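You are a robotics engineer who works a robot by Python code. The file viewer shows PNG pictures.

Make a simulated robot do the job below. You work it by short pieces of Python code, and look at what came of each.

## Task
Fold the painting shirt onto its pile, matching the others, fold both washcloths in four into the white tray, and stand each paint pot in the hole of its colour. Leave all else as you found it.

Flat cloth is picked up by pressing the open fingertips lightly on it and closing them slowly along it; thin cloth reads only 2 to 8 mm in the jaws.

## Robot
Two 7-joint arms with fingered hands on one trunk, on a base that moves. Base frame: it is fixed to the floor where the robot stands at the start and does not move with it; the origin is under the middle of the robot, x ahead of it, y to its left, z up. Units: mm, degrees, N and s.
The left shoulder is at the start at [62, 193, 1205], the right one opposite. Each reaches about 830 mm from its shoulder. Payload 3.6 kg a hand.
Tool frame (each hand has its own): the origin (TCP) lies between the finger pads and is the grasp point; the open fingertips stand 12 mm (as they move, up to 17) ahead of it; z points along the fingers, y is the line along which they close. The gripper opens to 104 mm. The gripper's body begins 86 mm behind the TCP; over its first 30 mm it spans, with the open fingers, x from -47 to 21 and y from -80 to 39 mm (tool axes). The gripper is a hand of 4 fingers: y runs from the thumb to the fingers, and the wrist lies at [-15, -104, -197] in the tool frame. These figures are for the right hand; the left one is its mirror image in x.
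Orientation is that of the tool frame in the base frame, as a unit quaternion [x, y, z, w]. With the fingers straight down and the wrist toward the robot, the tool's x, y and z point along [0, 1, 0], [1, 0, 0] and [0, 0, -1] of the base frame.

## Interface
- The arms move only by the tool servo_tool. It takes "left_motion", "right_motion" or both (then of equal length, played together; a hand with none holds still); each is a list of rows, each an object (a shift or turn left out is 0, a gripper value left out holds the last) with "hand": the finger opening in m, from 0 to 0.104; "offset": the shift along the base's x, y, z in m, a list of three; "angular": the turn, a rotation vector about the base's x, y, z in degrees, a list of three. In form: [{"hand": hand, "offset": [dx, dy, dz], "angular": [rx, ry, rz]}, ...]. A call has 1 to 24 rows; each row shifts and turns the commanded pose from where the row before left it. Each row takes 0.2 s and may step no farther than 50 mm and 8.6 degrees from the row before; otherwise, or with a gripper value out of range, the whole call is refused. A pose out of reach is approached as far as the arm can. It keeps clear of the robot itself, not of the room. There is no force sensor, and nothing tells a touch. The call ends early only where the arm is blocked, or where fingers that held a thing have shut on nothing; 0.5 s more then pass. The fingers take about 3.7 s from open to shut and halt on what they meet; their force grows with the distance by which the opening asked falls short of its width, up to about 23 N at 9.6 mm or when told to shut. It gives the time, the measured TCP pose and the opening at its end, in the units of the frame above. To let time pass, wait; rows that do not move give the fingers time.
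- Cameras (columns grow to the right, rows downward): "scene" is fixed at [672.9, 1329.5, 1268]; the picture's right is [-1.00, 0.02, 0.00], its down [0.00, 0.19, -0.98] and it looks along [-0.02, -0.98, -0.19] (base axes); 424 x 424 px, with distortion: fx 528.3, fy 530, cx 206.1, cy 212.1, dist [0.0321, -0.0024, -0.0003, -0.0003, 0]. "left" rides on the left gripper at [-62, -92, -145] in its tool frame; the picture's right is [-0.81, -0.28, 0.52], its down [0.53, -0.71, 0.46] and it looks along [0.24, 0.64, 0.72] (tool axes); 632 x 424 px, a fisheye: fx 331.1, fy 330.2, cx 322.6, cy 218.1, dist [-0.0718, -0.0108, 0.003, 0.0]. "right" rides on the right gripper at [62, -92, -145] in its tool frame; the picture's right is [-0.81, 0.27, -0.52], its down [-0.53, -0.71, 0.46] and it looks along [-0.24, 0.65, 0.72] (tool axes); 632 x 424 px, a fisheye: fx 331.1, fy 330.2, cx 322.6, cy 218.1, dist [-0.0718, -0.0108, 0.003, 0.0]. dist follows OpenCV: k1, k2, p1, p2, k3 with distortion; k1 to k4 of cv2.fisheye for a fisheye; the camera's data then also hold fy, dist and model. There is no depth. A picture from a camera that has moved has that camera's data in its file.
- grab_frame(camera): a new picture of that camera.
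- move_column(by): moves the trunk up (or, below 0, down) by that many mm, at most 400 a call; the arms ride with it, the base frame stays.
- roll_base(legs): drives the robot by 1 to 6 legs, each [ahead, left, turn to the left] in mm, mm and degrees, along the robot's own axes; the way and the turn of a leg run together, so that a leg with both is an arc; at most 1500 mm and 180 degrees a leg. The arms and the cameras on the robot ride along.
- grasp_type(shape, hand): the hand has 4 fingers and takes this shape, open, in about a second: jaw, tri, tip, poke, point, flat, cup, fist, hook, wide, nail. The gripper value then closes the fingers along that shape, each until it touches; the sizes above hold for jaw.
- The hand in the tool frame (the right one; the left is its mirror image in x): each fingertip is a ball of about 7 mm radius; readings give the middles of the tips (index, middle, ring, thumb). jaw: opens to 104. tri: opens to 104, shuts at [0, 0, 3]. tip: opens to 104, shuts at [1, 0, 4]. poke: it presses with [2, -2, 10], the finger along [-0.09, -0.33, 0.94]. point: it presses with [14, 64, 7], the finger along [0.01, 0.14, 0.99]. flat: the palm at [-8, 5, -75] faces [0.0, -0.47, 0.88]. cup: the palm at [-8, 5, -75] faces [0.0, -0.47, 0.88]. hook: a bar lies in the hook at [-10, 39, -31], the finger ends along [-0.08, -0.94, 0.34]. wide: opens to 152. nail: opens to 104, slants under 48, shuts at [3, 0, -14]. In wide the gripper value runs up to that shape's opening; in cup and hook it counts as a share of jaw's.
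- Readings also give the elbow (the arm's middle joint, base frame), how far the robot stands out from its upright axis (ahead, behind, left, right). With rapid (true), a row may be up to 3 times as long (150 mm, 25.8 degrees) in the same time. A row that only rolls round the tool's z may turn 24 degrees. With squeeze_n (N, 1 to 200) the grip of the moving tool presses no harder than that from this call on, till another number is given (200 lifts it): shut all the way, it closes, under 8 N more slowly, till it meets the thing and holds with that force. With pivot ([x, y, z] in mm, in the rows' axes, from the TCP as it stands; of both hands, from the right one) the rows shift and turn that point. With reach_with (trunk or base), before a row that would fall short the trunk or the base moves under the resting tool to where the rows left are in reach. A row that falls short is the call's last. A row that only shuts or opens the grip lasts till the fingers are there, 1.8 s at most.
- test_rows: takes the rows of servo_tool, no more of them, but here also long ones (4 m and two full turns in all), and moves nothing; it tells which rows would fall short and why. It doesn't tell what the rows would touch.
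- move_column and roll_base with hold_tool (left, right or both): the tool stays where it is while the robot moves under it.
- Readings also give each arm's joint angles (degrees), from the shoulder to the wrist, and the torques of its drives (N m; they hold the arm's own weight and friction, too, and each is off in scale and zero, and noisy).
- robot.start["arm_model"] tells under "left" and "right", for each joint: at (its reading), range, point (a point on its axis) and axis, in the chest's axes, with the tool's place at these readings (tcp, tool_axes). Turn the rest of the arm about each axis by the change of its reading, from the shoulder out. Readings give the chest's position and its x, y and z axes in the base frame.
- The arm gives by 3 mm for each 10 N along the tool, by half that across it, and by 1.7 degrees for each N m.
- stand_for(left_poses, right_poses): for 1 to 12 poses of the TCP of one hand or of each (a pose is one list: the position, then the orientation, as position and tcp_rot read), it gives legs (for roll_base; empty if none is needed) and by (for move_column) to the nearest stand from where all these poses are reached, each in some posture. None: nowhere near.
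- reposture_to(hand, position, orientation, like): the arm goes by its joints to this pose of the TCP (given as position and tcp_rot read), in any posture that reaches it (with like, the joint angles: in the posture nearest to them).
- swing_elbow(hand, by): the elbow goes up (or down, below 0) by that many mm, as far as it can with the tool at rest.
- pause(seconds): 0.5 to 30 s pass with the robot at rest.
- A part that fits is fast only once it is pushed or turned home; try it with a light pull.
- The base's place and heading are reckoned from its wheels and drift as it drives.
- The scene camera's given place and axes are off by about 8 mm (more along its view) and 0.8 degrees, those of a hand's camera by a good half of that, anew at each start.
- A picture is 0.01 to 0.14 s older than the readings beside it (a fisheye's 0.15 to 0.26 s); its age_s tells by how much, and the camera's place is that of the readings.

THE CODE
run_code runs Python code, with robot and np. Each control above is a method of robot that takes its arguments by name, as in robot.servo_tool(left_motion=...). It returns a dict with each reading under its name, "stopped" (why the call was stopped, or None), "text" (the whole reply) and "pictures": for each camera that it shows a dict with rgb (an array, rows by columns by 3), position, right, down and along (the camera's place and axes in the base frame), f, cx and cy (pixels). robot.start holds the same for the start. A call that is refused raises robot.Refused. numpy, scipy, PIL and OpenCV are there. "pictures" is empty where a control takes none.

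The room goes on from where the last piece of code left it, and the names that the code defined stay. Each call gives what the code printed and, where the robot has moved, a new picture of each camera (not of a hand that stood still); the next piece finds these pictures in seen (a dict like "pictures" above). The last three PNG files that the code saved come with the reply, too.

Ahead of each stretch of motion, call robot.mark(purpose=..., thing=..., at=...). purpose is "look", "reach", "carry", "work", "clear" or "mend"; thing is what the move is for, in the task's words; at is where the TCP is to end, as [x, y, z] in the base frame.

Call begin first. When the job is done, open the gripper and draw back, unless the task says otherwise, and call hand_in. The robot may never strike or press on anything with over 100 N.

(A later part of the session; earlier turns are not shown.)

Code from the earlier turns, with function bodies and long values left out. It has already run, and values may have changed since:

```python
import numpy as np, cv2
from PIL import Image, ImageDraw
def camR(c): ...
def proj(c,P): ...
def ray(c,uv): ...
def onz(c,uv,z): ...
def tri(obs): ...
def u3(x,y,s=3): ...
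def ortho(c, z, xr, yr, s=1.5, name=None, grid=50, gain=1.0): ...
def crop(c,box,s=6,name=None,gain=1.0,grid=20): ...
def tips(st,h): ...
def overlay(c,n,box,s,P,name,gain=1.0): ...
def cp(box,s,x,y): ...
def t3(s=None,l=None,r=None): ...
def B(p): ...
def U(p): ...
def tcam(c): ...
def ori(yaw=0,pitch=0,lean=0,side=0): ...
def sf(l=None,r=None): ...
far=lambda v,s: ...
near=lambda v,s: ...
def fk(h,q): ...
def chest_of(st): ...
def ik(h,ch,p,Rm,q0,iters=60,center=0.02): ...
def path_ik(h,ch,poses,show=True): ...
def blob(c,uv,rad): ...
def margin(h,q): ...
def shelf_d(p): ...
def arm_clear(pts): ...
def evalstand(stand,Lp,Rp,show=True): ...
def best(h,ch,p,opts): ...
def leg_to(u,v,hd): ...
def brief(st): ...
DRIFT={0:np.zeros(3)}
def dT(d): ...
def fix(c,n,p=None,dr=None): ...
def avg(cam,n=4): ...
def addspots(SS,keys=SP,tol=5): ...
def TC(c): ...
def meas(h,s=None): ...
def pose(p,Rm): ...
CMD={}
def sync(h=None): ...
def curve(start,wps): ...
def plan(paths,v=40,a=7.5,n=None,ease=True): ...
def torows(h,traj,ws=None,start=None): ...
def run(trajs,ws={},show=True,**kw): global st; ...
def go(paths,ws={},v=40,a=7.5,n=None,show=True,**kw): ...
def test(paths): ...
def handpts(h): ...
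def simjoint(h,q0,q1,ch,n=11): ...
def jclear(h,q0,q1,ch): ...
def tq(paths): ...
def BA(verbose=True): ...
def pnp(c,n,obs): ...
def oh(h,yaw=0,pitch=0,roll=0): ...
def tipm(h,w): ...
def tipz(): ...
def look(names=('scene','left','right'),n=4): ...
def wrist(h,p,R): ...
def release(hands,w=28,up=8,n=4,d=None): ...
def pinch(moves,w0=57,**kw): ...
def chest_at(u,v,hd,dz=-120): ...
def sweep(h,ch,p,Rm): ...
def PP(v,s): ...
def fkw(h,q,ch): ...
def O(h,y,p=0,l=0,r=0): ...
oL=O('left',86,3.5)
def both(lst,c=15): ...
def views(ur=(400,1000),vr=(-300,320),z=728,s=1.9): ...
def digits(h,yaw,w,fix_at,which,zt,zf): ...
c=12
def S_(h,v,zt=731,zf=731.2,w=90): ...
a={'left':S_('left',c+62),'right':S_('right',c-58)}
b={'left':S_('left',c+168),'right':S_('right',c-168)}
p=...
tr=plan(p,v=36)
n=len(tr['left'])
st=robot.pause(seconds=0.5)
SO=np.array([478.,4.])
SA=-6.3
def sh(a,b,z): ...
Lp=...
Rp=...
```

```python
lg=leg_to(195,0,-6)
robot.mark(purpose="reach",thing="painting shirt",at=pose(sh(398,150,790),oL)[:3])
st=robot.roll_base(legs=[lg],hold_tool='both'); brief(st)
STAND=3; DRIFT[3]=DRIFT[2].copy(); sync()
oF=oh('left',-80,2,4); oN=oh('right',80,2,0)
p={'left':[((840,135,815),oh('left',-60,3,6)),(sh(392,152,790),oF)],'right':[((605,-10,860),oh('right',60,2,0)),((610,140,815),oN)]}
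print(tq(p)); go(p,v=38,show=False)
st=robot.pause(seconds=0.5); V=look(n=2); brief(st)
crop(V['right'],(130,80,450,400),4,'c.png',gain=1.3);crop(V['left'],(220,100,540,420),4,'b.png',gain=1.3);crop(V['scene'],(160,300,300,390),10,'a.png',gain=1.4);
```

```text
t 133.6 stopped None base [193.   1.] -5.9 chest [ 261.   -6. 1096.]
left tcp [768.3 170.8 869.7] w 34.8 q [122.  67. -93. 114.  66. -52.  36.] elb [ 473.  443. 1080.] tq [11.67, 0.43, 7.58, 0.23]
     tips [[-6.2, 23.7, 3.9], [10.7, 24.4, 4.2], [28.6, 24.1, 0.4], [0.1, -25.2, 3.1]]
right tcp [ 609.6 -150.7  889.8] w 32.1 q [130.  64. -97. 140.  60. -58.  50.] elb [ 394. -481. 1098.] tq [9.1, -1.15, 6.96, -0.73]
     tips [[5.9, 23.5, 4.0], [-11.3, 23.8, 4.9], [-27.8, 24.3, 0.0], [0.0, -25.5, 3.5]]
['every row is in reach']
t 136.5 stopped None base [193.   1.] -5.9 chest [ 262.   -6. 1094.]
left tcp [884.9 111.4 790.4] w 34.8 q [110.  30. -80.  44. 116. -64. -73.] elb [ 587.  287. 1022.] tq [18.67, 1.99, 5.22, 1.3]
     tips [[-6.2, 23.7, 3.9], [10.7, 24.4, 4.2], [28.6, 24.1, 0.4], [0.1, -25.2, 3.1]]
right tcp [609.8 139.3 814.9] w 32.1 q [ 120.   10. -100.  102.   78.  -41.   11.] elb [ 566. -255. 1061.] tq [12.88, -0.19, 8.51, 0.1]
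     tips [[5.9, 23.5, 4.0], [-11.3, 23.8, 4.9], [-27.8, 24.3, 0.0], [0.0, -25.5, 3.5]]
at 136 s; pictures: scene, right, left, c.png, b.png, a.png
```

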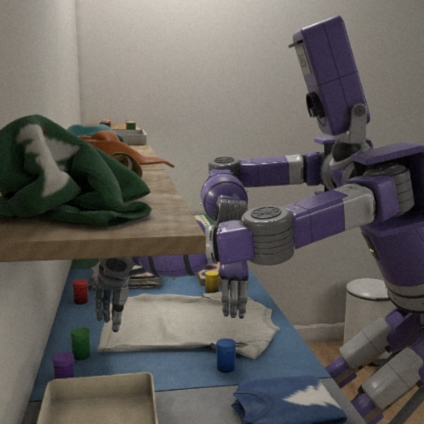

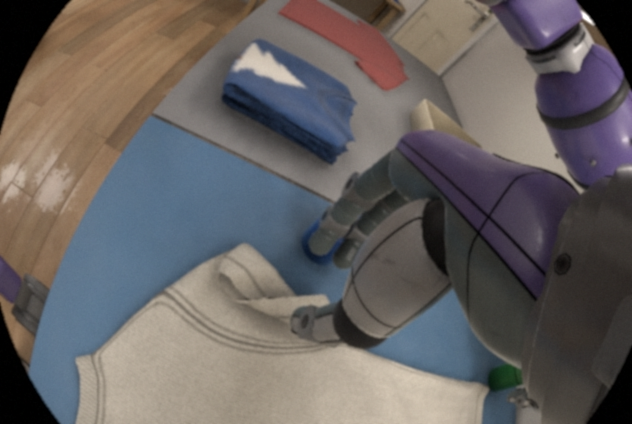

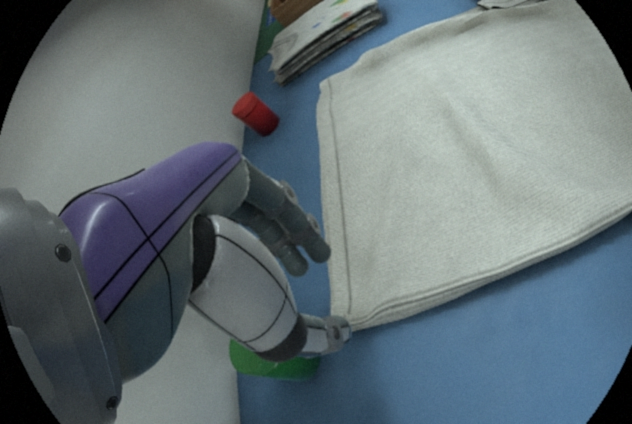

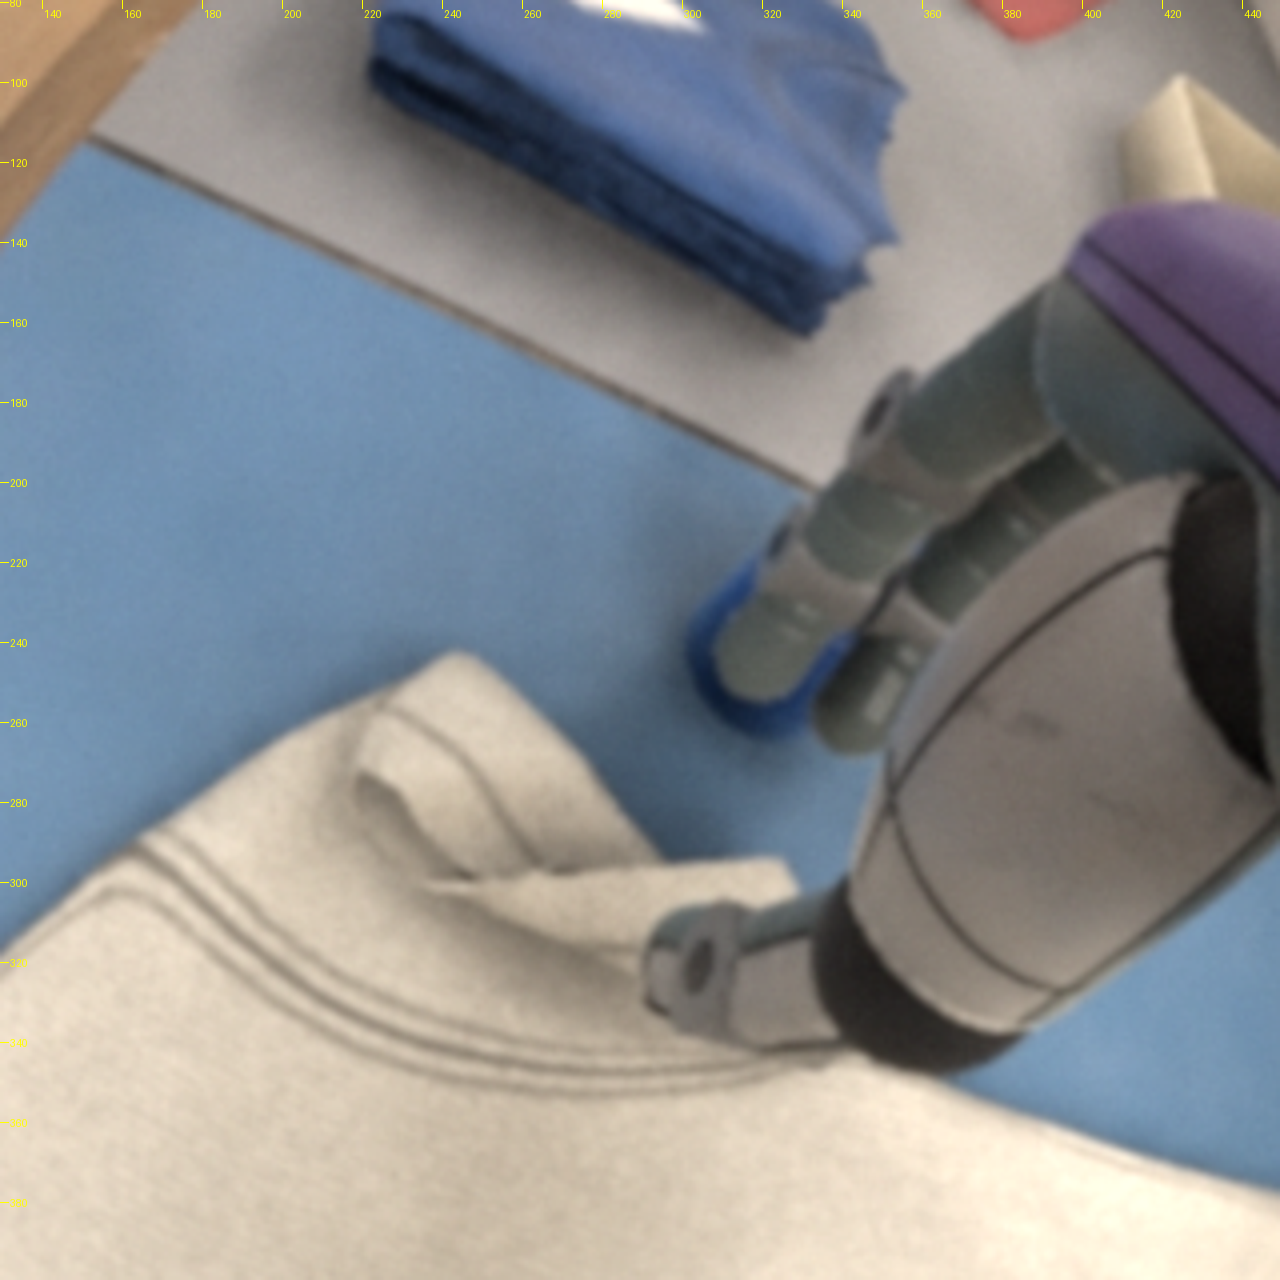

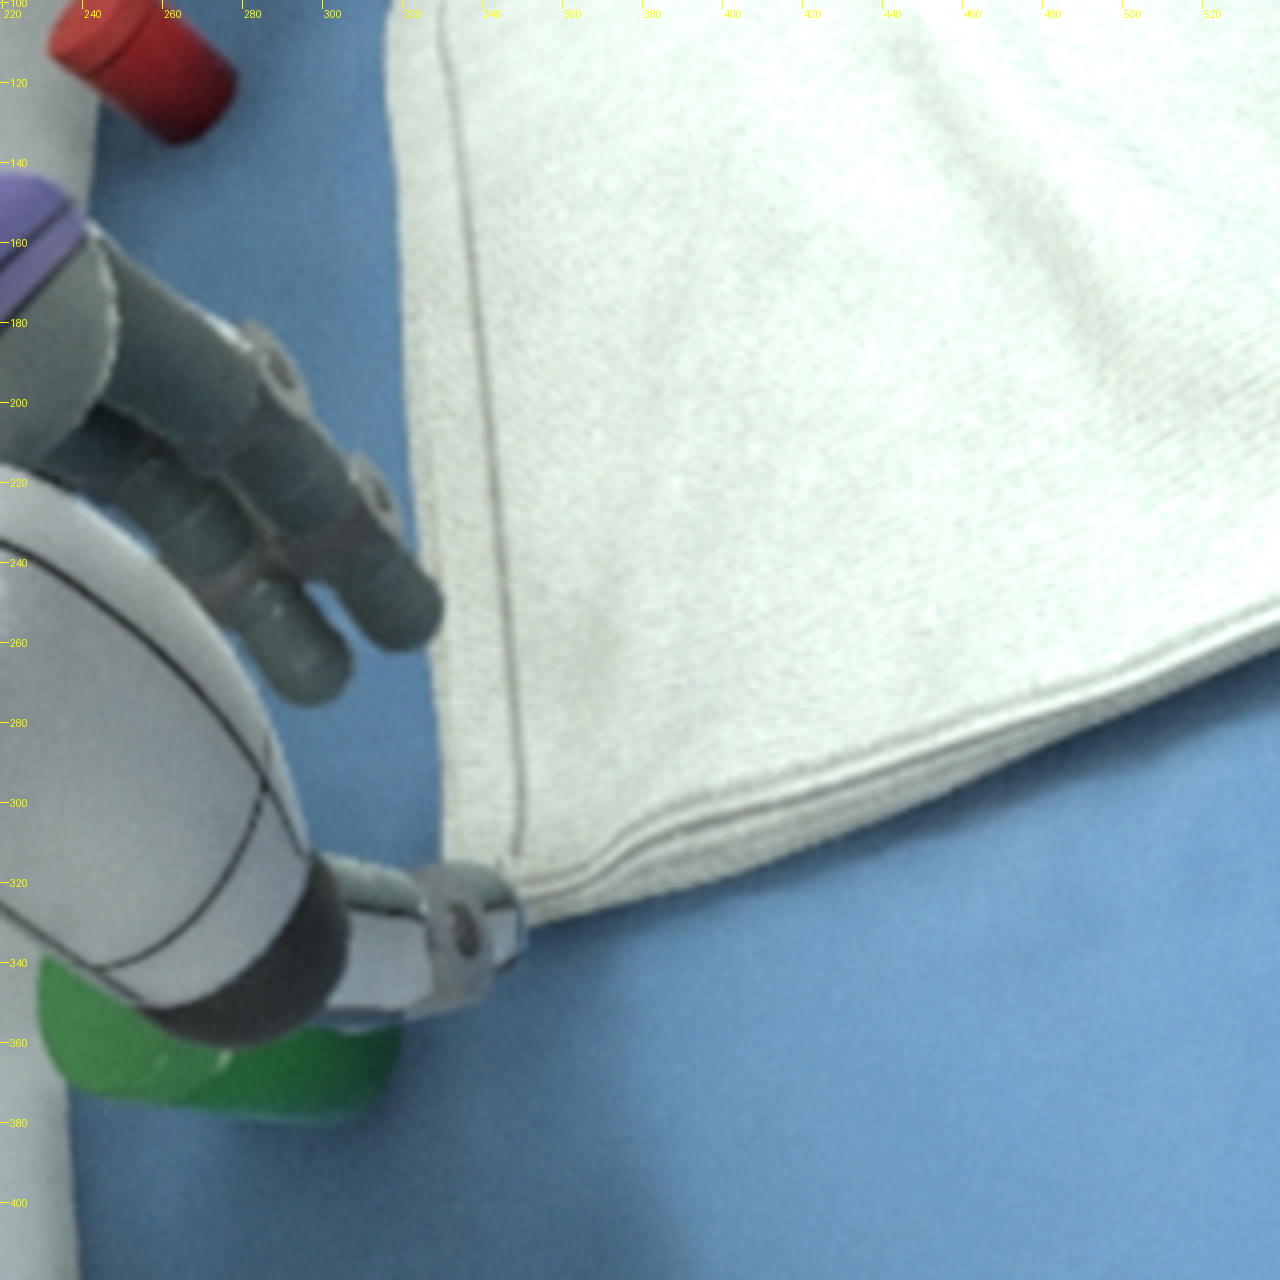

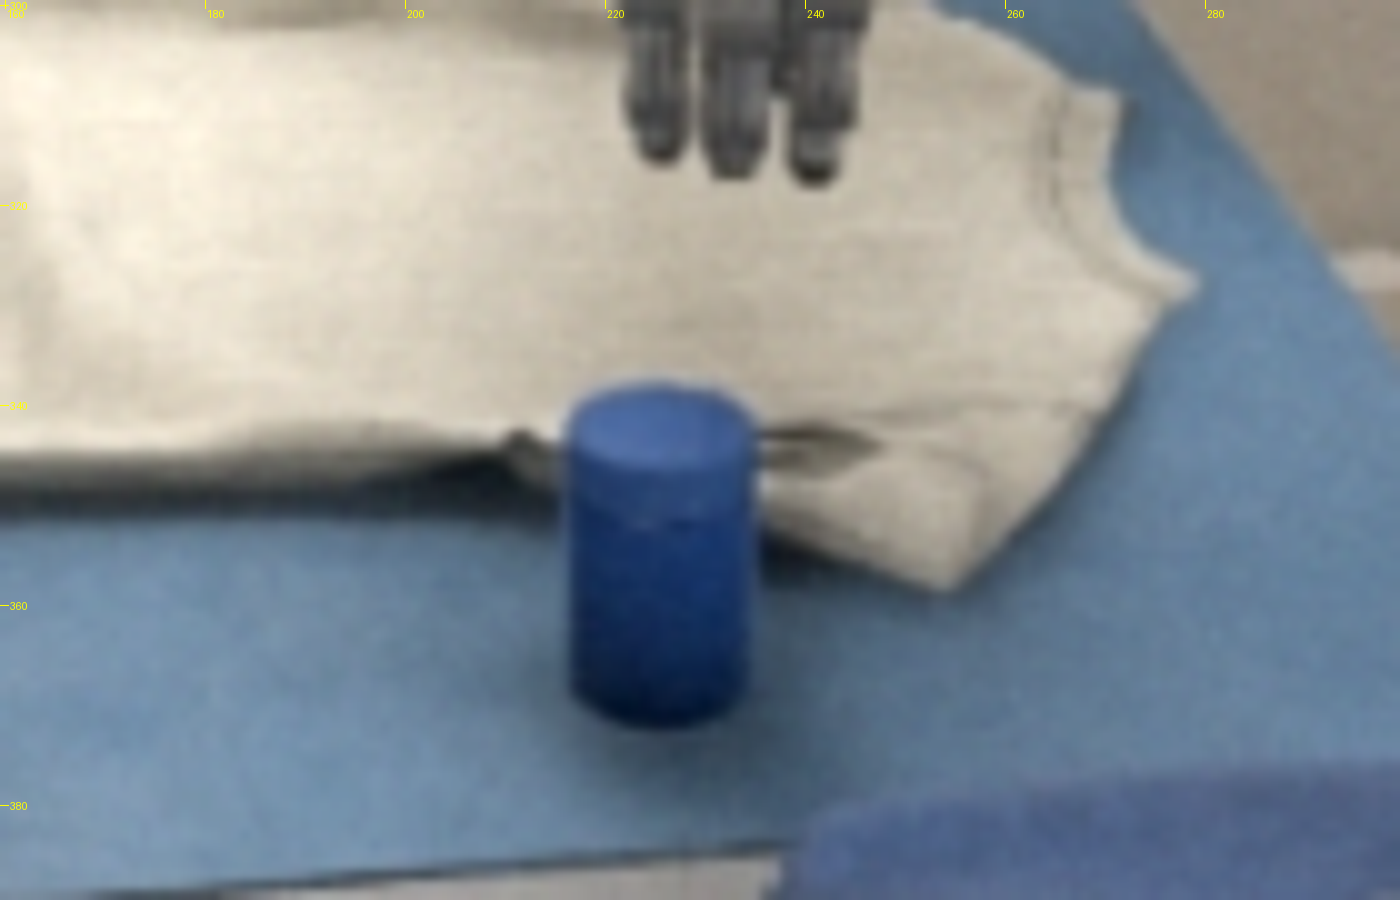

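```python
def mark(im,ur,vr,s,pts,col='red',r=7):
    d=ImageDraw.Draw(im)
    for p in pts:
        x=(vr[1]-p[1])*s; y=(ur[1]-p[0])*s; d.ellipse([x-r*s,y-r*s,x+r*s,y+r*s],outline=col)
    return im
ortho(TC(V['right']),736,(480,720),(20,280),4.5,'c.png',grid=20,gain=1.3);
ortho(TC(V['left']),726,(760,1000),(-40,220),4.5,'b.png',grid=20,gain=1.1);
print(onz(TC(V['right']),np.array([151.5,113]),721.5))
```

```text
[446.1 293.3 721.5]
at 136 s; pictures: c.png, b.png
```

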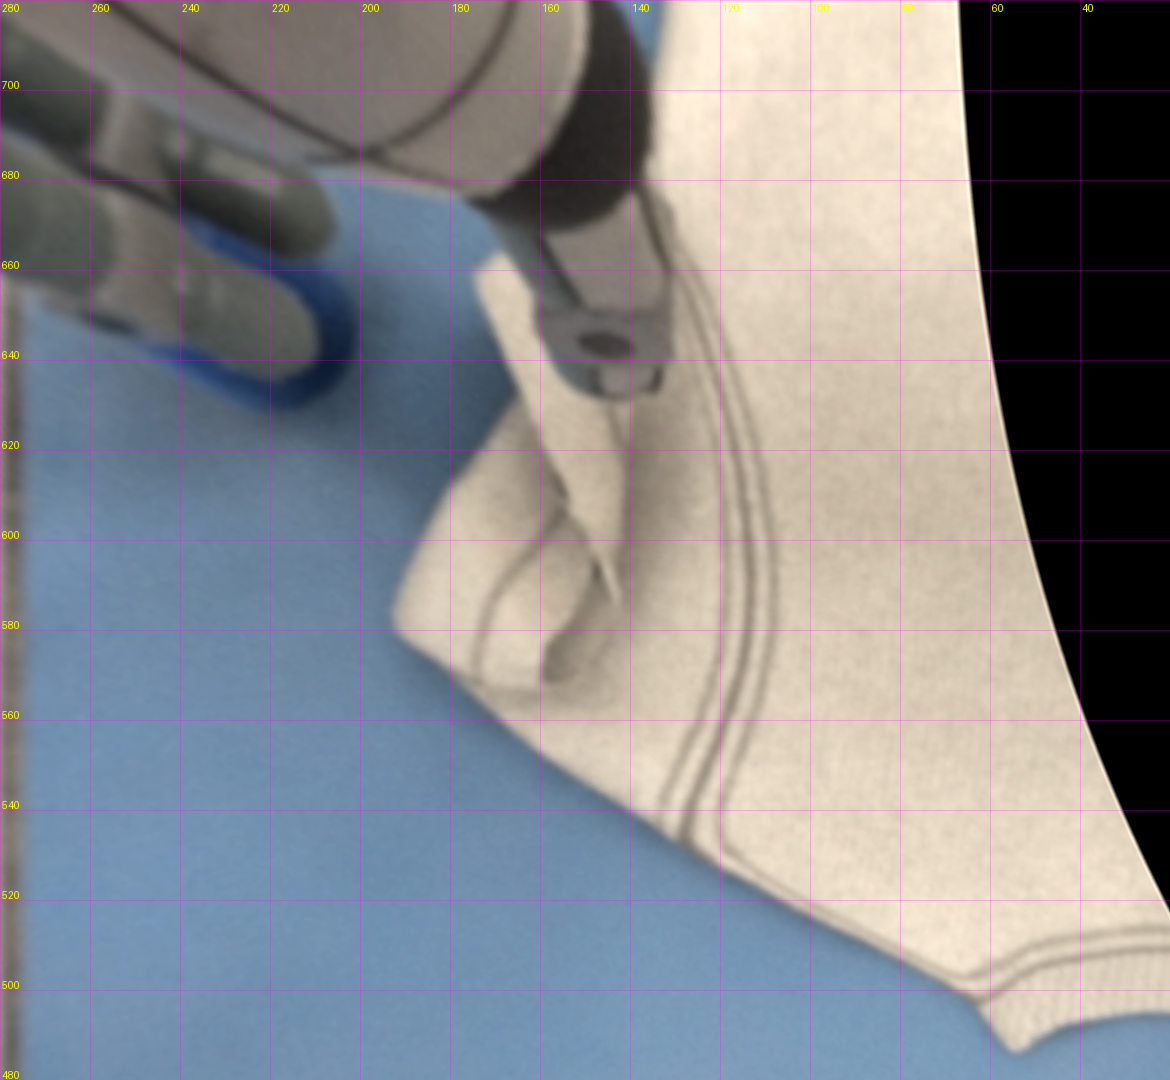

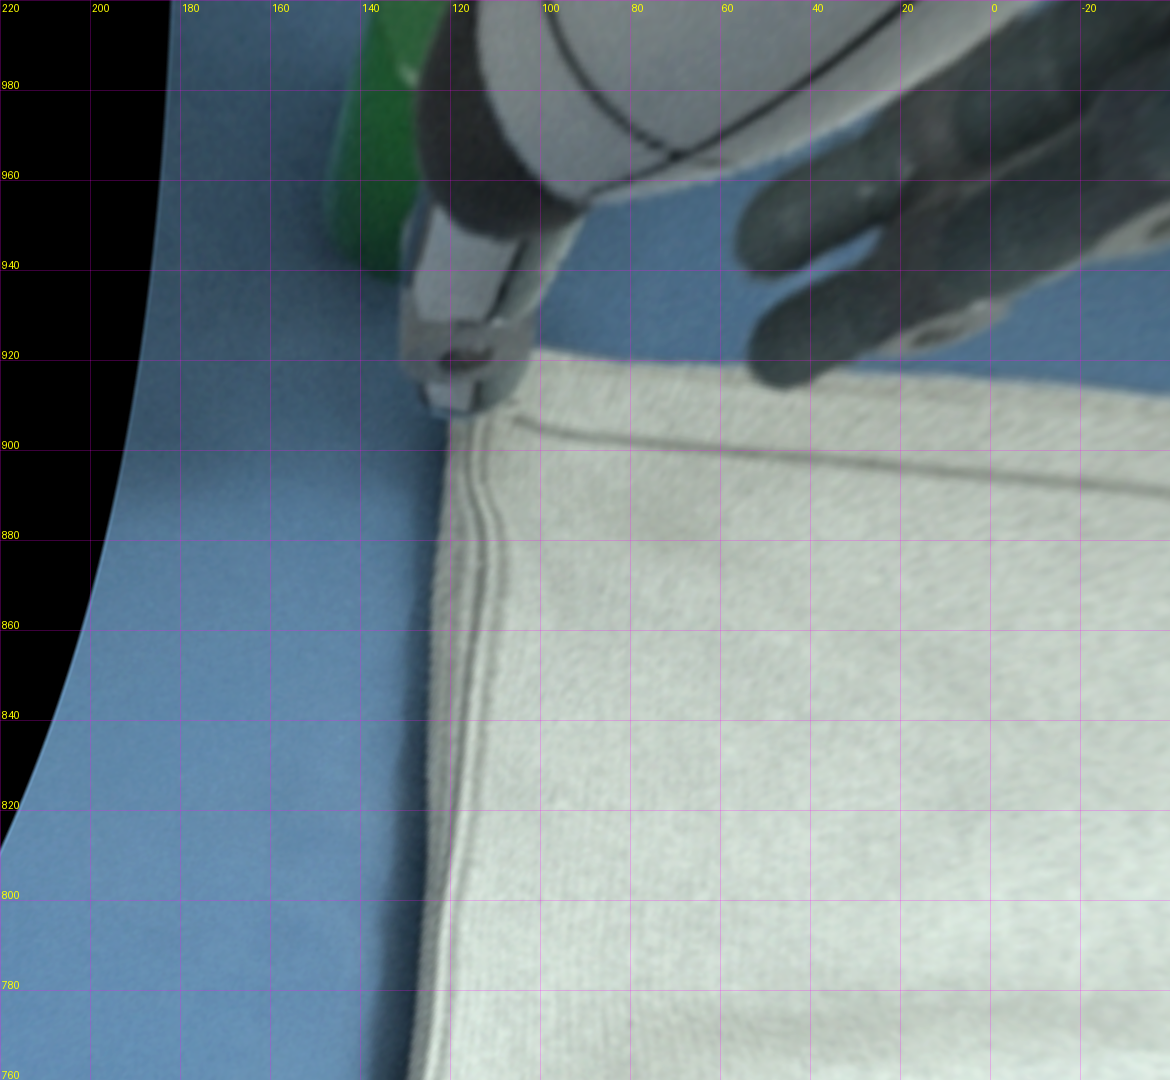

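```python
def edge_pinch(spec,w0=34,show=True):
    """spec: {hand:(yaw,(u,v),which,zt,zf)}; the named digit stays, the other sweeps to it"""
    ws=list(np.arange(w0-5,11,-5))+[0,0,0]; tr={}
    for h,(yaw,at,wh,zt,zf) in spec.items():
        R_=CMD[h][1]; p0=CMD[h][0]; y=R_[:,1].copy(); y[2]=0; y/=np.linalg.norm(y); sg=1 if wh=='f' else -1
        tr[h]=[]
        for w in ws:
            f=(w0-max(w,6))/2; d=y*sg*f
            # the sweeping digit keeps its height
            d[2]=-sg*f*R_[2,1]*(1)
            tr[h].append((p0+d,R_))
    return run(tr,{h:ws for h in spec},show=show)
spec={'left':(-86,(890,90),'f',727.2,728.8),'right':(82,(589,181),'f',734,736)}
P={h:digits(h,s[0],34,s[1],s[2],s[3],s[4]) for h,s in spec.items()}; print(P['left'][0],P['right'][0])
p={h:[(P[h][0]+np.array([0,0,25]),P[h][1]),P[h]] for h in P}; print(tq(p))
robot.mark(purpose="reach",thing="painting shirt",at=pose(*P['left'])[:3])
go(p,v=18,show=False); tipz()
robot.mark(purpose="work",thing="painting shirt",at=pose(*P['left'])[:3])
edge_pinch(spec); tipz()
```

```text
[888.3 114.6 731.5] [585.6 156.5 738.5]
['left hand would fall short: row 1, 2 (row 1: the arm is stretched; short by 11.0 mm and 2.0 degrees; the last pose is in reach with the trunk moved by']
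t 137.7 stopped None base [193.   1.] -5.9 chest [ 261.   -6. 1096.]
left tcp [887.3 114.  769.2] w 34.8 q [111.  14. -86.   9. 128. -76. -94.] elb [ 604.  201. 1021.] tq [19.12, 0.65, 2.3, 0.18]
     tips [[-6.2, 23.7, 3.9], [10.7, 24.4, 4.2], [28.6, 24.1, 0.4], [0.1, -25.2, 3.1]]
right tcp [585.3 155.9 763.6] w 32.1 q [ 114.    7. -104.  102.   67.  -38.   15.] elb [ 563. -241. 1025.] tq [12.61, -0.81, 8.51, 0.84]
     tips [[5.9, 23.5, 4.0], [-11.3, 23.8, 4.9], [-27.8, 24.3, 0.0], [0.0, -25.5, 3.5]]
NOTE ['left hand out of reach, approached as far as the arm can: row 4 (row 4: the arm is stretched; short by 12.0 mm and 2.0 degrees)', "left joints allow a turn about the tool's z of: [0.0, 0.0]", "right joints allow a turn about the tool's z of: [110.0, -90.0]"]
Traceback (most recent call last):
  File "code73", line 18, in <module>
    go(p,v=18,show=False); tipz()
    ~~^^^^^^^^^^^^^^^^^^^
RuntimeError: stopped: None
at 138 s; pictures: scene, right, left
```

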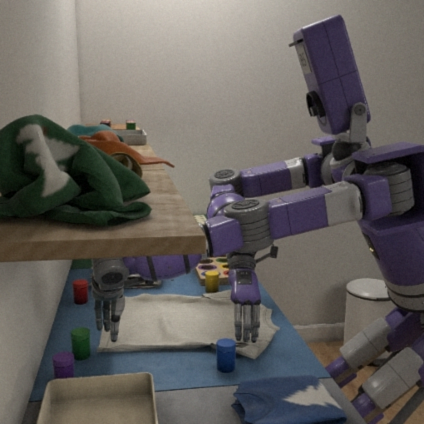

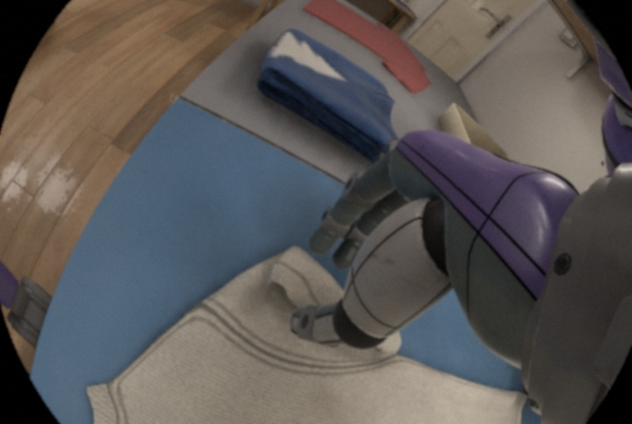

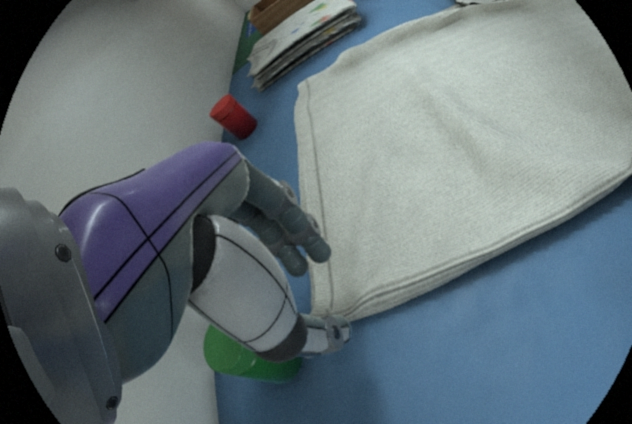

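```python
def digits(h,yaw,w,fix_at,which,zt,zf,roll=0):
    d=w+15.; s=1 if h=='right' else -1
    Tt=np.array([0,-d/2,3.1]); Ft=np.array([-1.5*s,d/2,4.0]); Fi=np.array([6*s,d/2,4.0])
    pit=0
    for i in range(4):
        Rm=oh(h,yaw,pit,roll); dz=((Rm@Fi)[2]+(Rm@Ft)[2])/2-(Rm@Tt)[2]; pit+=np.degrees((zf-zt-dz)/d)
    Rm=oh(h,yaw,pit,roll); T=Rm@Tt; F=Rm@np.array([0,d/2,4.0]); a=T if which=='t' else F
    return np.array([fix_at[0]-a[0],fix_at[1]-a[1],zt-T[2]]),Rm
def ok(paths):
    r=tq(paths)
    if r!=['every row is in reach']: raise RuntimeError(str(r))
for y,r,u in [(-76,6,888),(-72,6,886),(-78,9,886),(-68,5,884)]:
    P['left']=digits('left',y,34,(u,90),'f',727.2,728.6,r); t=tq({'left':[P['left']]}); print(y,r,t,max([round(margin('left',q)) for q,_ in sweep('left',chest_of(st),*P['left'])]+[-1]))
P['left']=digits('left',-74,34,(887,90),'f',727.2,728.6,7)
p={h:[P[h]] for h in P}; ok(p)
go(p,v=14,show=False); tipz(); brief(st)
```

```text
-76 6 ['every row is in reach'] 44
-72 6 ['every row is in reach'] 50
-78 9 ['every row is in reach'] 48
-68 5 ['every row is in reach'] 54
left [730.3 732.  737.9 729.3] [15.84, 2.15, 4.37, 0.95, 0.38, 0.31, -0.02]
right [736.8 736.  741.  734.5] [12.9, -1.39, 8.25, 1.11, -0.09, 0.69, -0.11]
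t 139.0 stopped None base [193.   1.] -5.9 chest [ 261.   -6. 1096.]
left tcp [880.2 112.4 733.6] w 35.1 q [105.  34. -85.  51. 117. -49. -69.] elb [ 573.  305. 1000.] tq [15.84, 2.15, 4.37, 0.95]
     tips [[-6.2, 23.7, 3.9], [10.7, 24.4, 4.2], [28.6, 24.1, 0.4], [0.1, -25.8, 2.9]]
right tcp [585.8 155.5 739.5] w 32.1 q [ 111.    6. -106.   99.   65.  -36.   14.] elb [ 560. -238. 1009.] tq [12.9, -1.39, 8.25, 1.11]
     tips [[5.9, 23.5, 4.0], [-11.3, 23.8, 4.9], [-27.8, 24.3, 0.0], [0.0, -25.5, 3.5]]
NOTE ["left joints allow a turn about the tool's z of: [20.0, -20.0]", "right joints allow a turn about the tool's z of: [130.0, -10.0]"]
at 139 s; pictures: scene, right, left
```

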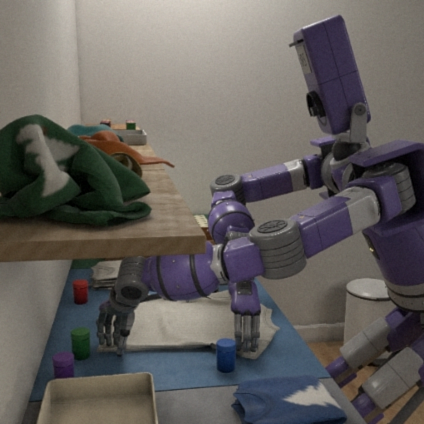

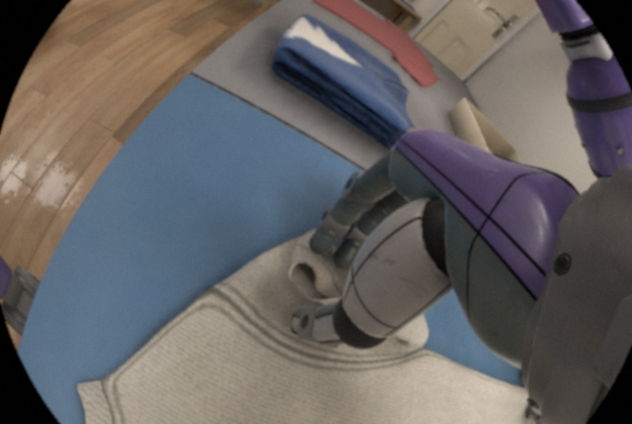

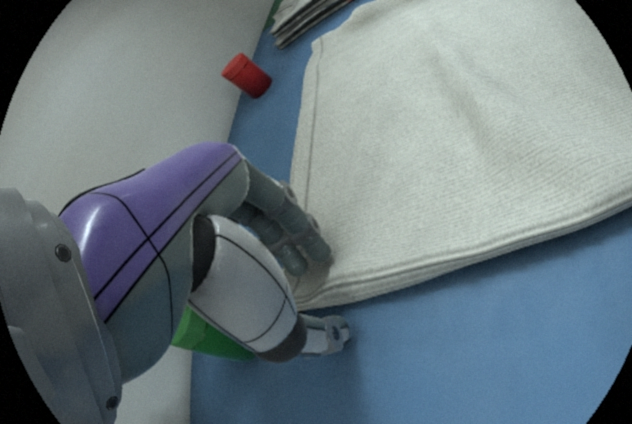

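```python
robot.mark(purpose="work",thing="painting shirt",at=pose(*P['left'])[:3])
edge_pinch(spec); tipz()
```

```text
left err [-0.3 -0.6  2.2] 0.3 deg
right err [ 0.3 -0.4  1.5] 0.4 deg
t 141.0 stopped None base [193.   1.] -5.9 chest [ 261.   -6. 1096.]
left tcp [883.4  98.8 733. ] w 8.9 q [105.  32. -85.  49. 116. -49. -69.] elb [578. 295. 998.] tq [15.91, 1.06, 4.51, 0.64]
     tips [[-6.4, 12.4, 3.4], [10.5, 9.0, 3.0], [28.5, 8.1, 0.4], [-2.4, -2.0, -1.1]]
right tcp [587.9 169.2 739.2] w 0.0 q [ 111.    4. -105.   97.   66.  -36.   13.] elb [ 561. -225. 1008.] tq [12.44, -1.26, 7.87, 0.85]
     tips [[6.0, 4.9, 4.9], [-10.7, 5.4, 4.9], [-26.5, -1.0, 1.6], [-0.4, -8.6, 3.9]]
NOTE ["left joints allow a turn about the tool's z of: [10.0, -20.0]", "right joints allow a turn about the tool's z of: [120.0, -10.0]"]
left [729.6 731.8 736.4 733.7] [15.91, 1.06, 4.51, 0.64, 0.42, 0.07, -0.06]
right [734.6 734.7 737.7 734.8] [12.44, -1.26, 7.87, 0.85, -0.1, 0.61, -0.15]
at 141 s; pictures: scene, right, left
```

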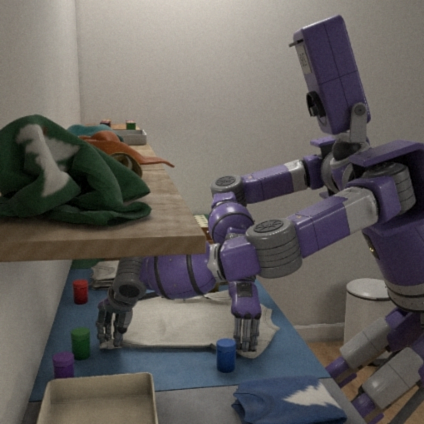

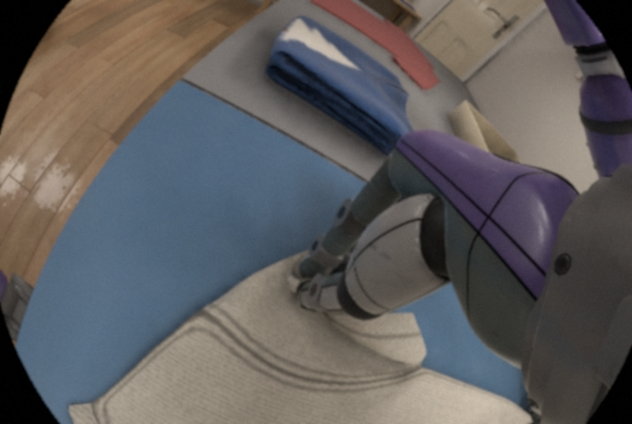

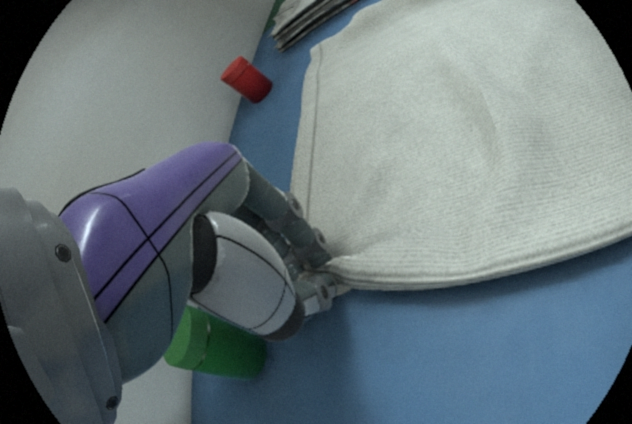

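```python
try: go({'right':[(CMD['right'][0]+np.array([2,-6,32]),CMD['right'][1])]},v=14)
except RuntimeError as e: print(e)
st=robot.pause(seconds=0.5); V=look(n=1)
crop(V['right'],(170,160,450,400),5,'c.png',gain=1.3);crop(V['scene'],(160,300,300,390),10,'a.png',gain=1.4);
```

```text
right err [ 0.8 -0.3  1.2] 0.4 deg
t 143.0 stopped None base [193.   1.] -5.9 chest [ 261.   -6. 1096.]
left tcp [884.3  98.2 734. ] w 4.2 q [105.  32. -85.  49. 116. -49. -69.] elb [578. 294. 999.] tq [14.61, 1.29, 3.65, 0.49]
     tips [[-11.8, 9.5, 3.5], [10.6, 7.0, 3.7], [27.2, 3.6, -0.3], [-4.8, 0.1, 0.1]]
right tcp [590.4 163.3 770.9] w 0.0 q [ 114.    6. -104.  100.   69.  -38.   14.] elb [ 564. -234. 1030.] tq [12.8, -0.96, 8.61, 0.69]
     tips [[6.6, 1.8, 3.9], [-6.4, 5.1, 5.0], [-26.5, -1.0, 1.6], [1.2, -6.3, 4.5]]
NOTE ["right joints allow a turn about the tool's z of: [110.0, -90.0]"]
at 145 s; pictures: scene, right, left, c.png, a.png
```

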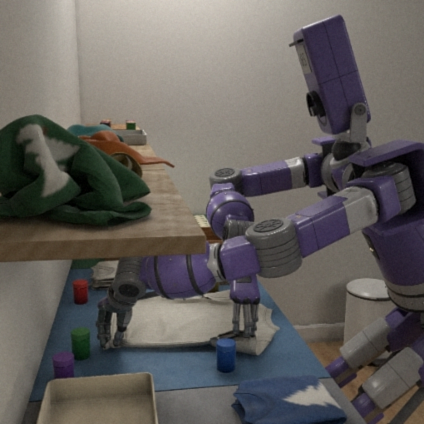

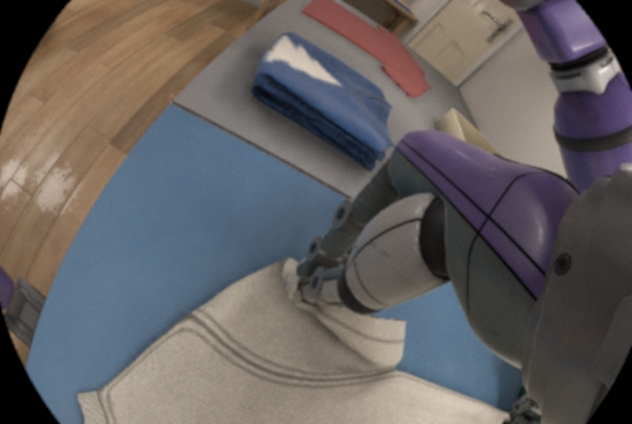

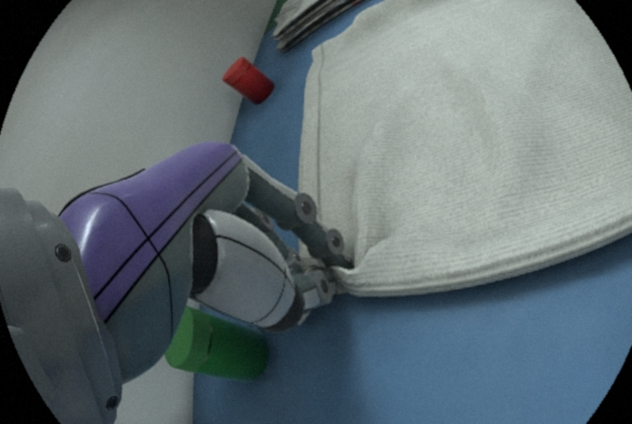

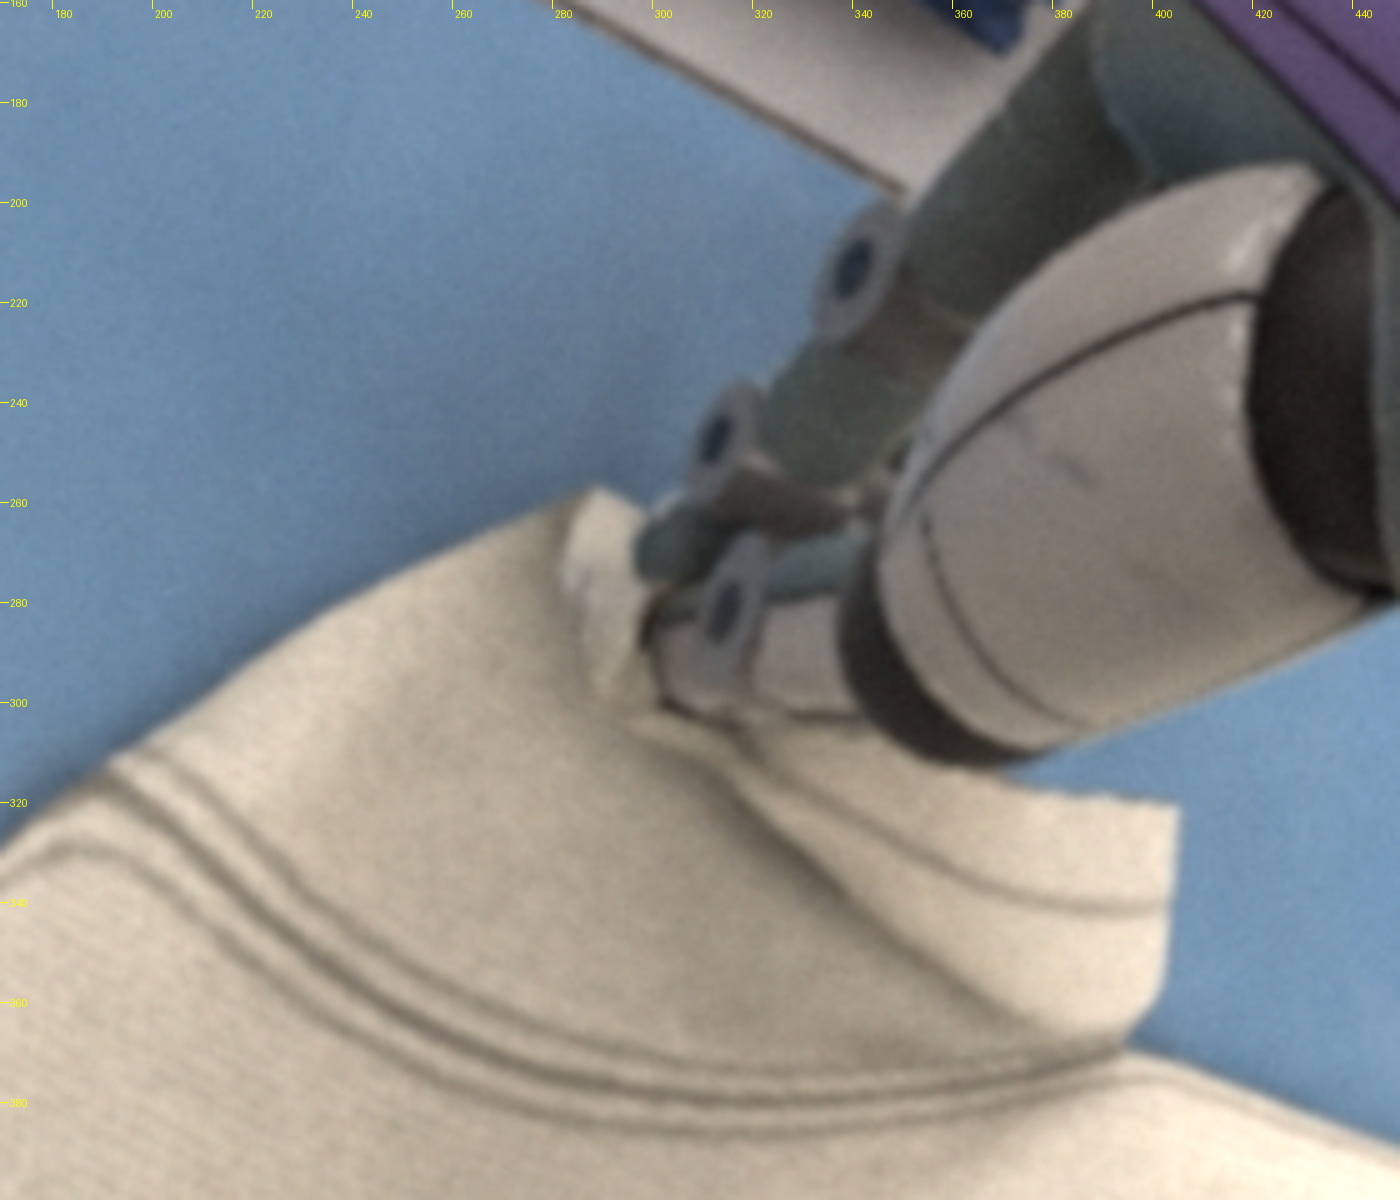

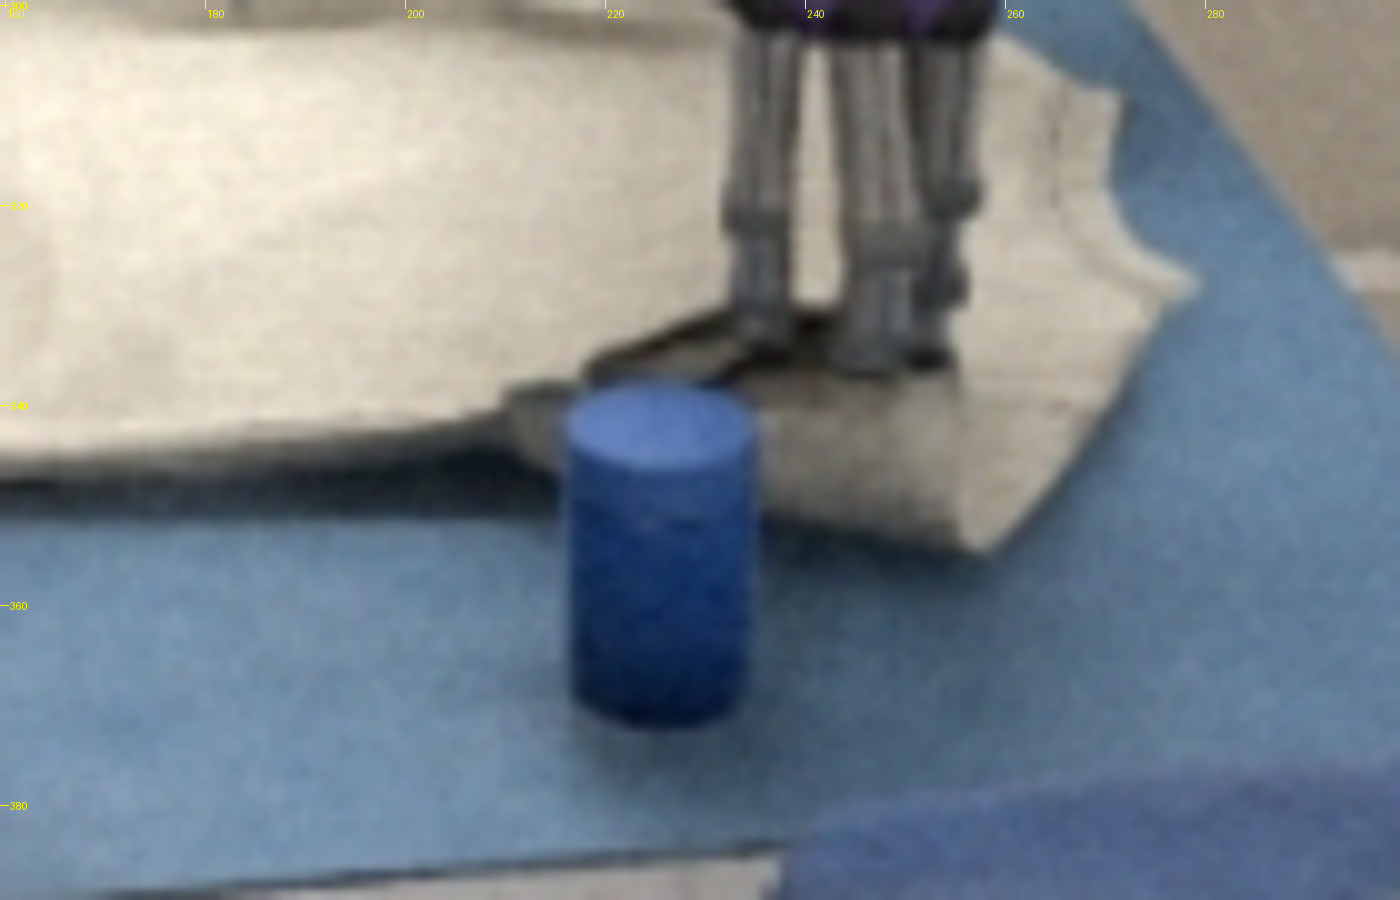

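```python
def toS(p):
    c,s=np.cos(np.radians(SA)),np.sin(np.radians(SA)); d=np.array(p[:2])-SO; return np.array([d[0]*c+d[1]*s,-d[0]*s+d[1]*c,p[2]])
print(toS(CMD['left'][0]),toS(CMD['right'][0]))
paths={'left':[(sh(391,125,757),oh('left',-75,0,8)),(sh(390,98,770),oh('left',-77,-6,10)),(sh(390,70,764),oh('left',-79,-12,11)),(sh(390,48,747),oh('left',-80,-16,12))],
       'right':[(sh(108,140,805),oh('right',82,6,0)),(sh(118,80,822),oh('right',83,12,0)),(sh(122,10,800),oh('right',84,18,0)),(sh(122,-50,750),oh('right',84,24,0))]}
ok(paths)
robot.mark(purpose="work",thing="painting shirt",at=pose(*paths['left'][-1])[:3])
go(paths,v=26)
V=look(n=1)
crop(V['scene'],(60,220,340,400),5,'a.png',gain=1.4);
```

```text
[392.6 140.1 730.8] [ 93.2 171.7 769.7]
left err [-0.9 -0.5 -0.3] 0.3 deg
right err [ 0.6 -0.8  1. ] 0.4 deg
t 147.6 stopped None base [193.   1.] -5.9 chest [ 262.   -6. 1095.]
left tcp [870.2   7.7 746.7] w 0.0 q [ 116.   16. -101.   50.   99.  -53.  -47.] elb [ 607.  209. 1036.] tq [19.6, 0.58, 5.22, -0.2]
     tips [[-9.3, 9.1, 4.7], [12.1, 7.9, 4.8], [28.4, 1.8, 0.3], [-0.3, 0.9, -0.7]]
right tcp [594.5 -60.7 751. ] w 0.0 q [ 92.  53. -89. 112. 120. -30. -68.] elb [ 414. -450.  976.] tq [10.54, 1.9, 7.05, 1.98]
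     tips [[6.6, 1.8, 3.9], [-6.4, 5.1, 5.0], [-26.5, -1.0, 1.6], [1.2, -6.3, 4.5]]
NOTE ["left joints allow a turn about the tool's z of: [10.0, -140.0]", "right joints allow a turn about the tool's z of: [10.0, -170.0]"]
at 148 s; pictures: scene, right, left, a.png
```

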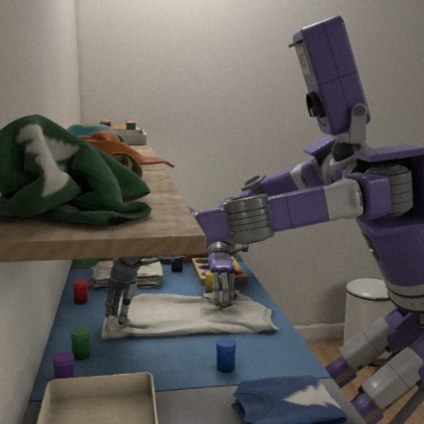

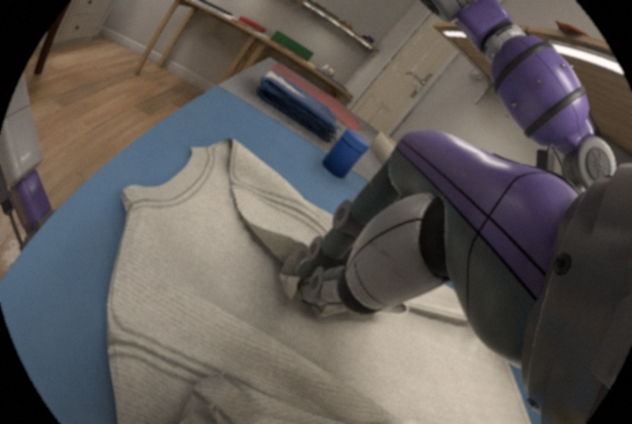

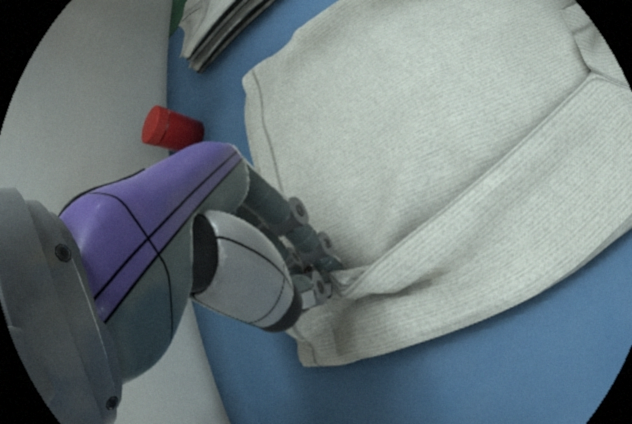

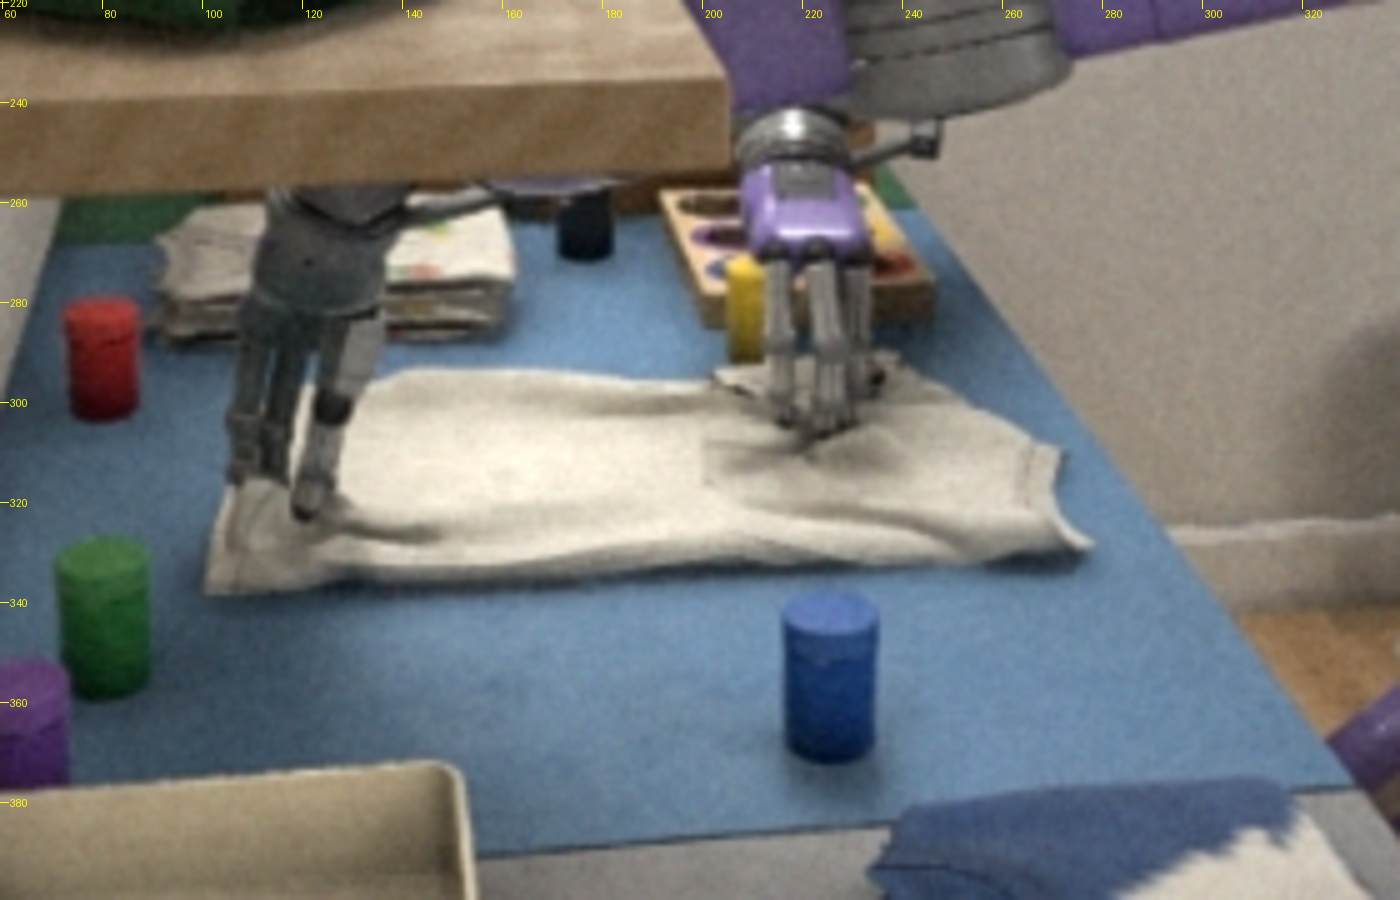

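```python
st=robot.pause(seconds=0.5); V=look(n=2)
def sview(c,name,z=727,ur=(430,980),vr=(-280,200),s=2.2,gain=1.15):
    im=ortho(TC(c),z,ur,vr,s,gain=gain); d=ImageDraw.Draw(im)
    for b in (89,-89):
        q=[sh(a,b,0) for a in (0,440)]; d.line([((vr[1]-p[1])*s,(ur[1]-p[0])*s) for p in q],fill='red')
    im.save(name)
sview(V['scene'],'a.png',z=724,gain=1.3); sview(V['left'],'b.png'); sview(V['right'],'c.png')
```

```text
at 148 s; pictures: scene, a.png, b.png, c.png
```

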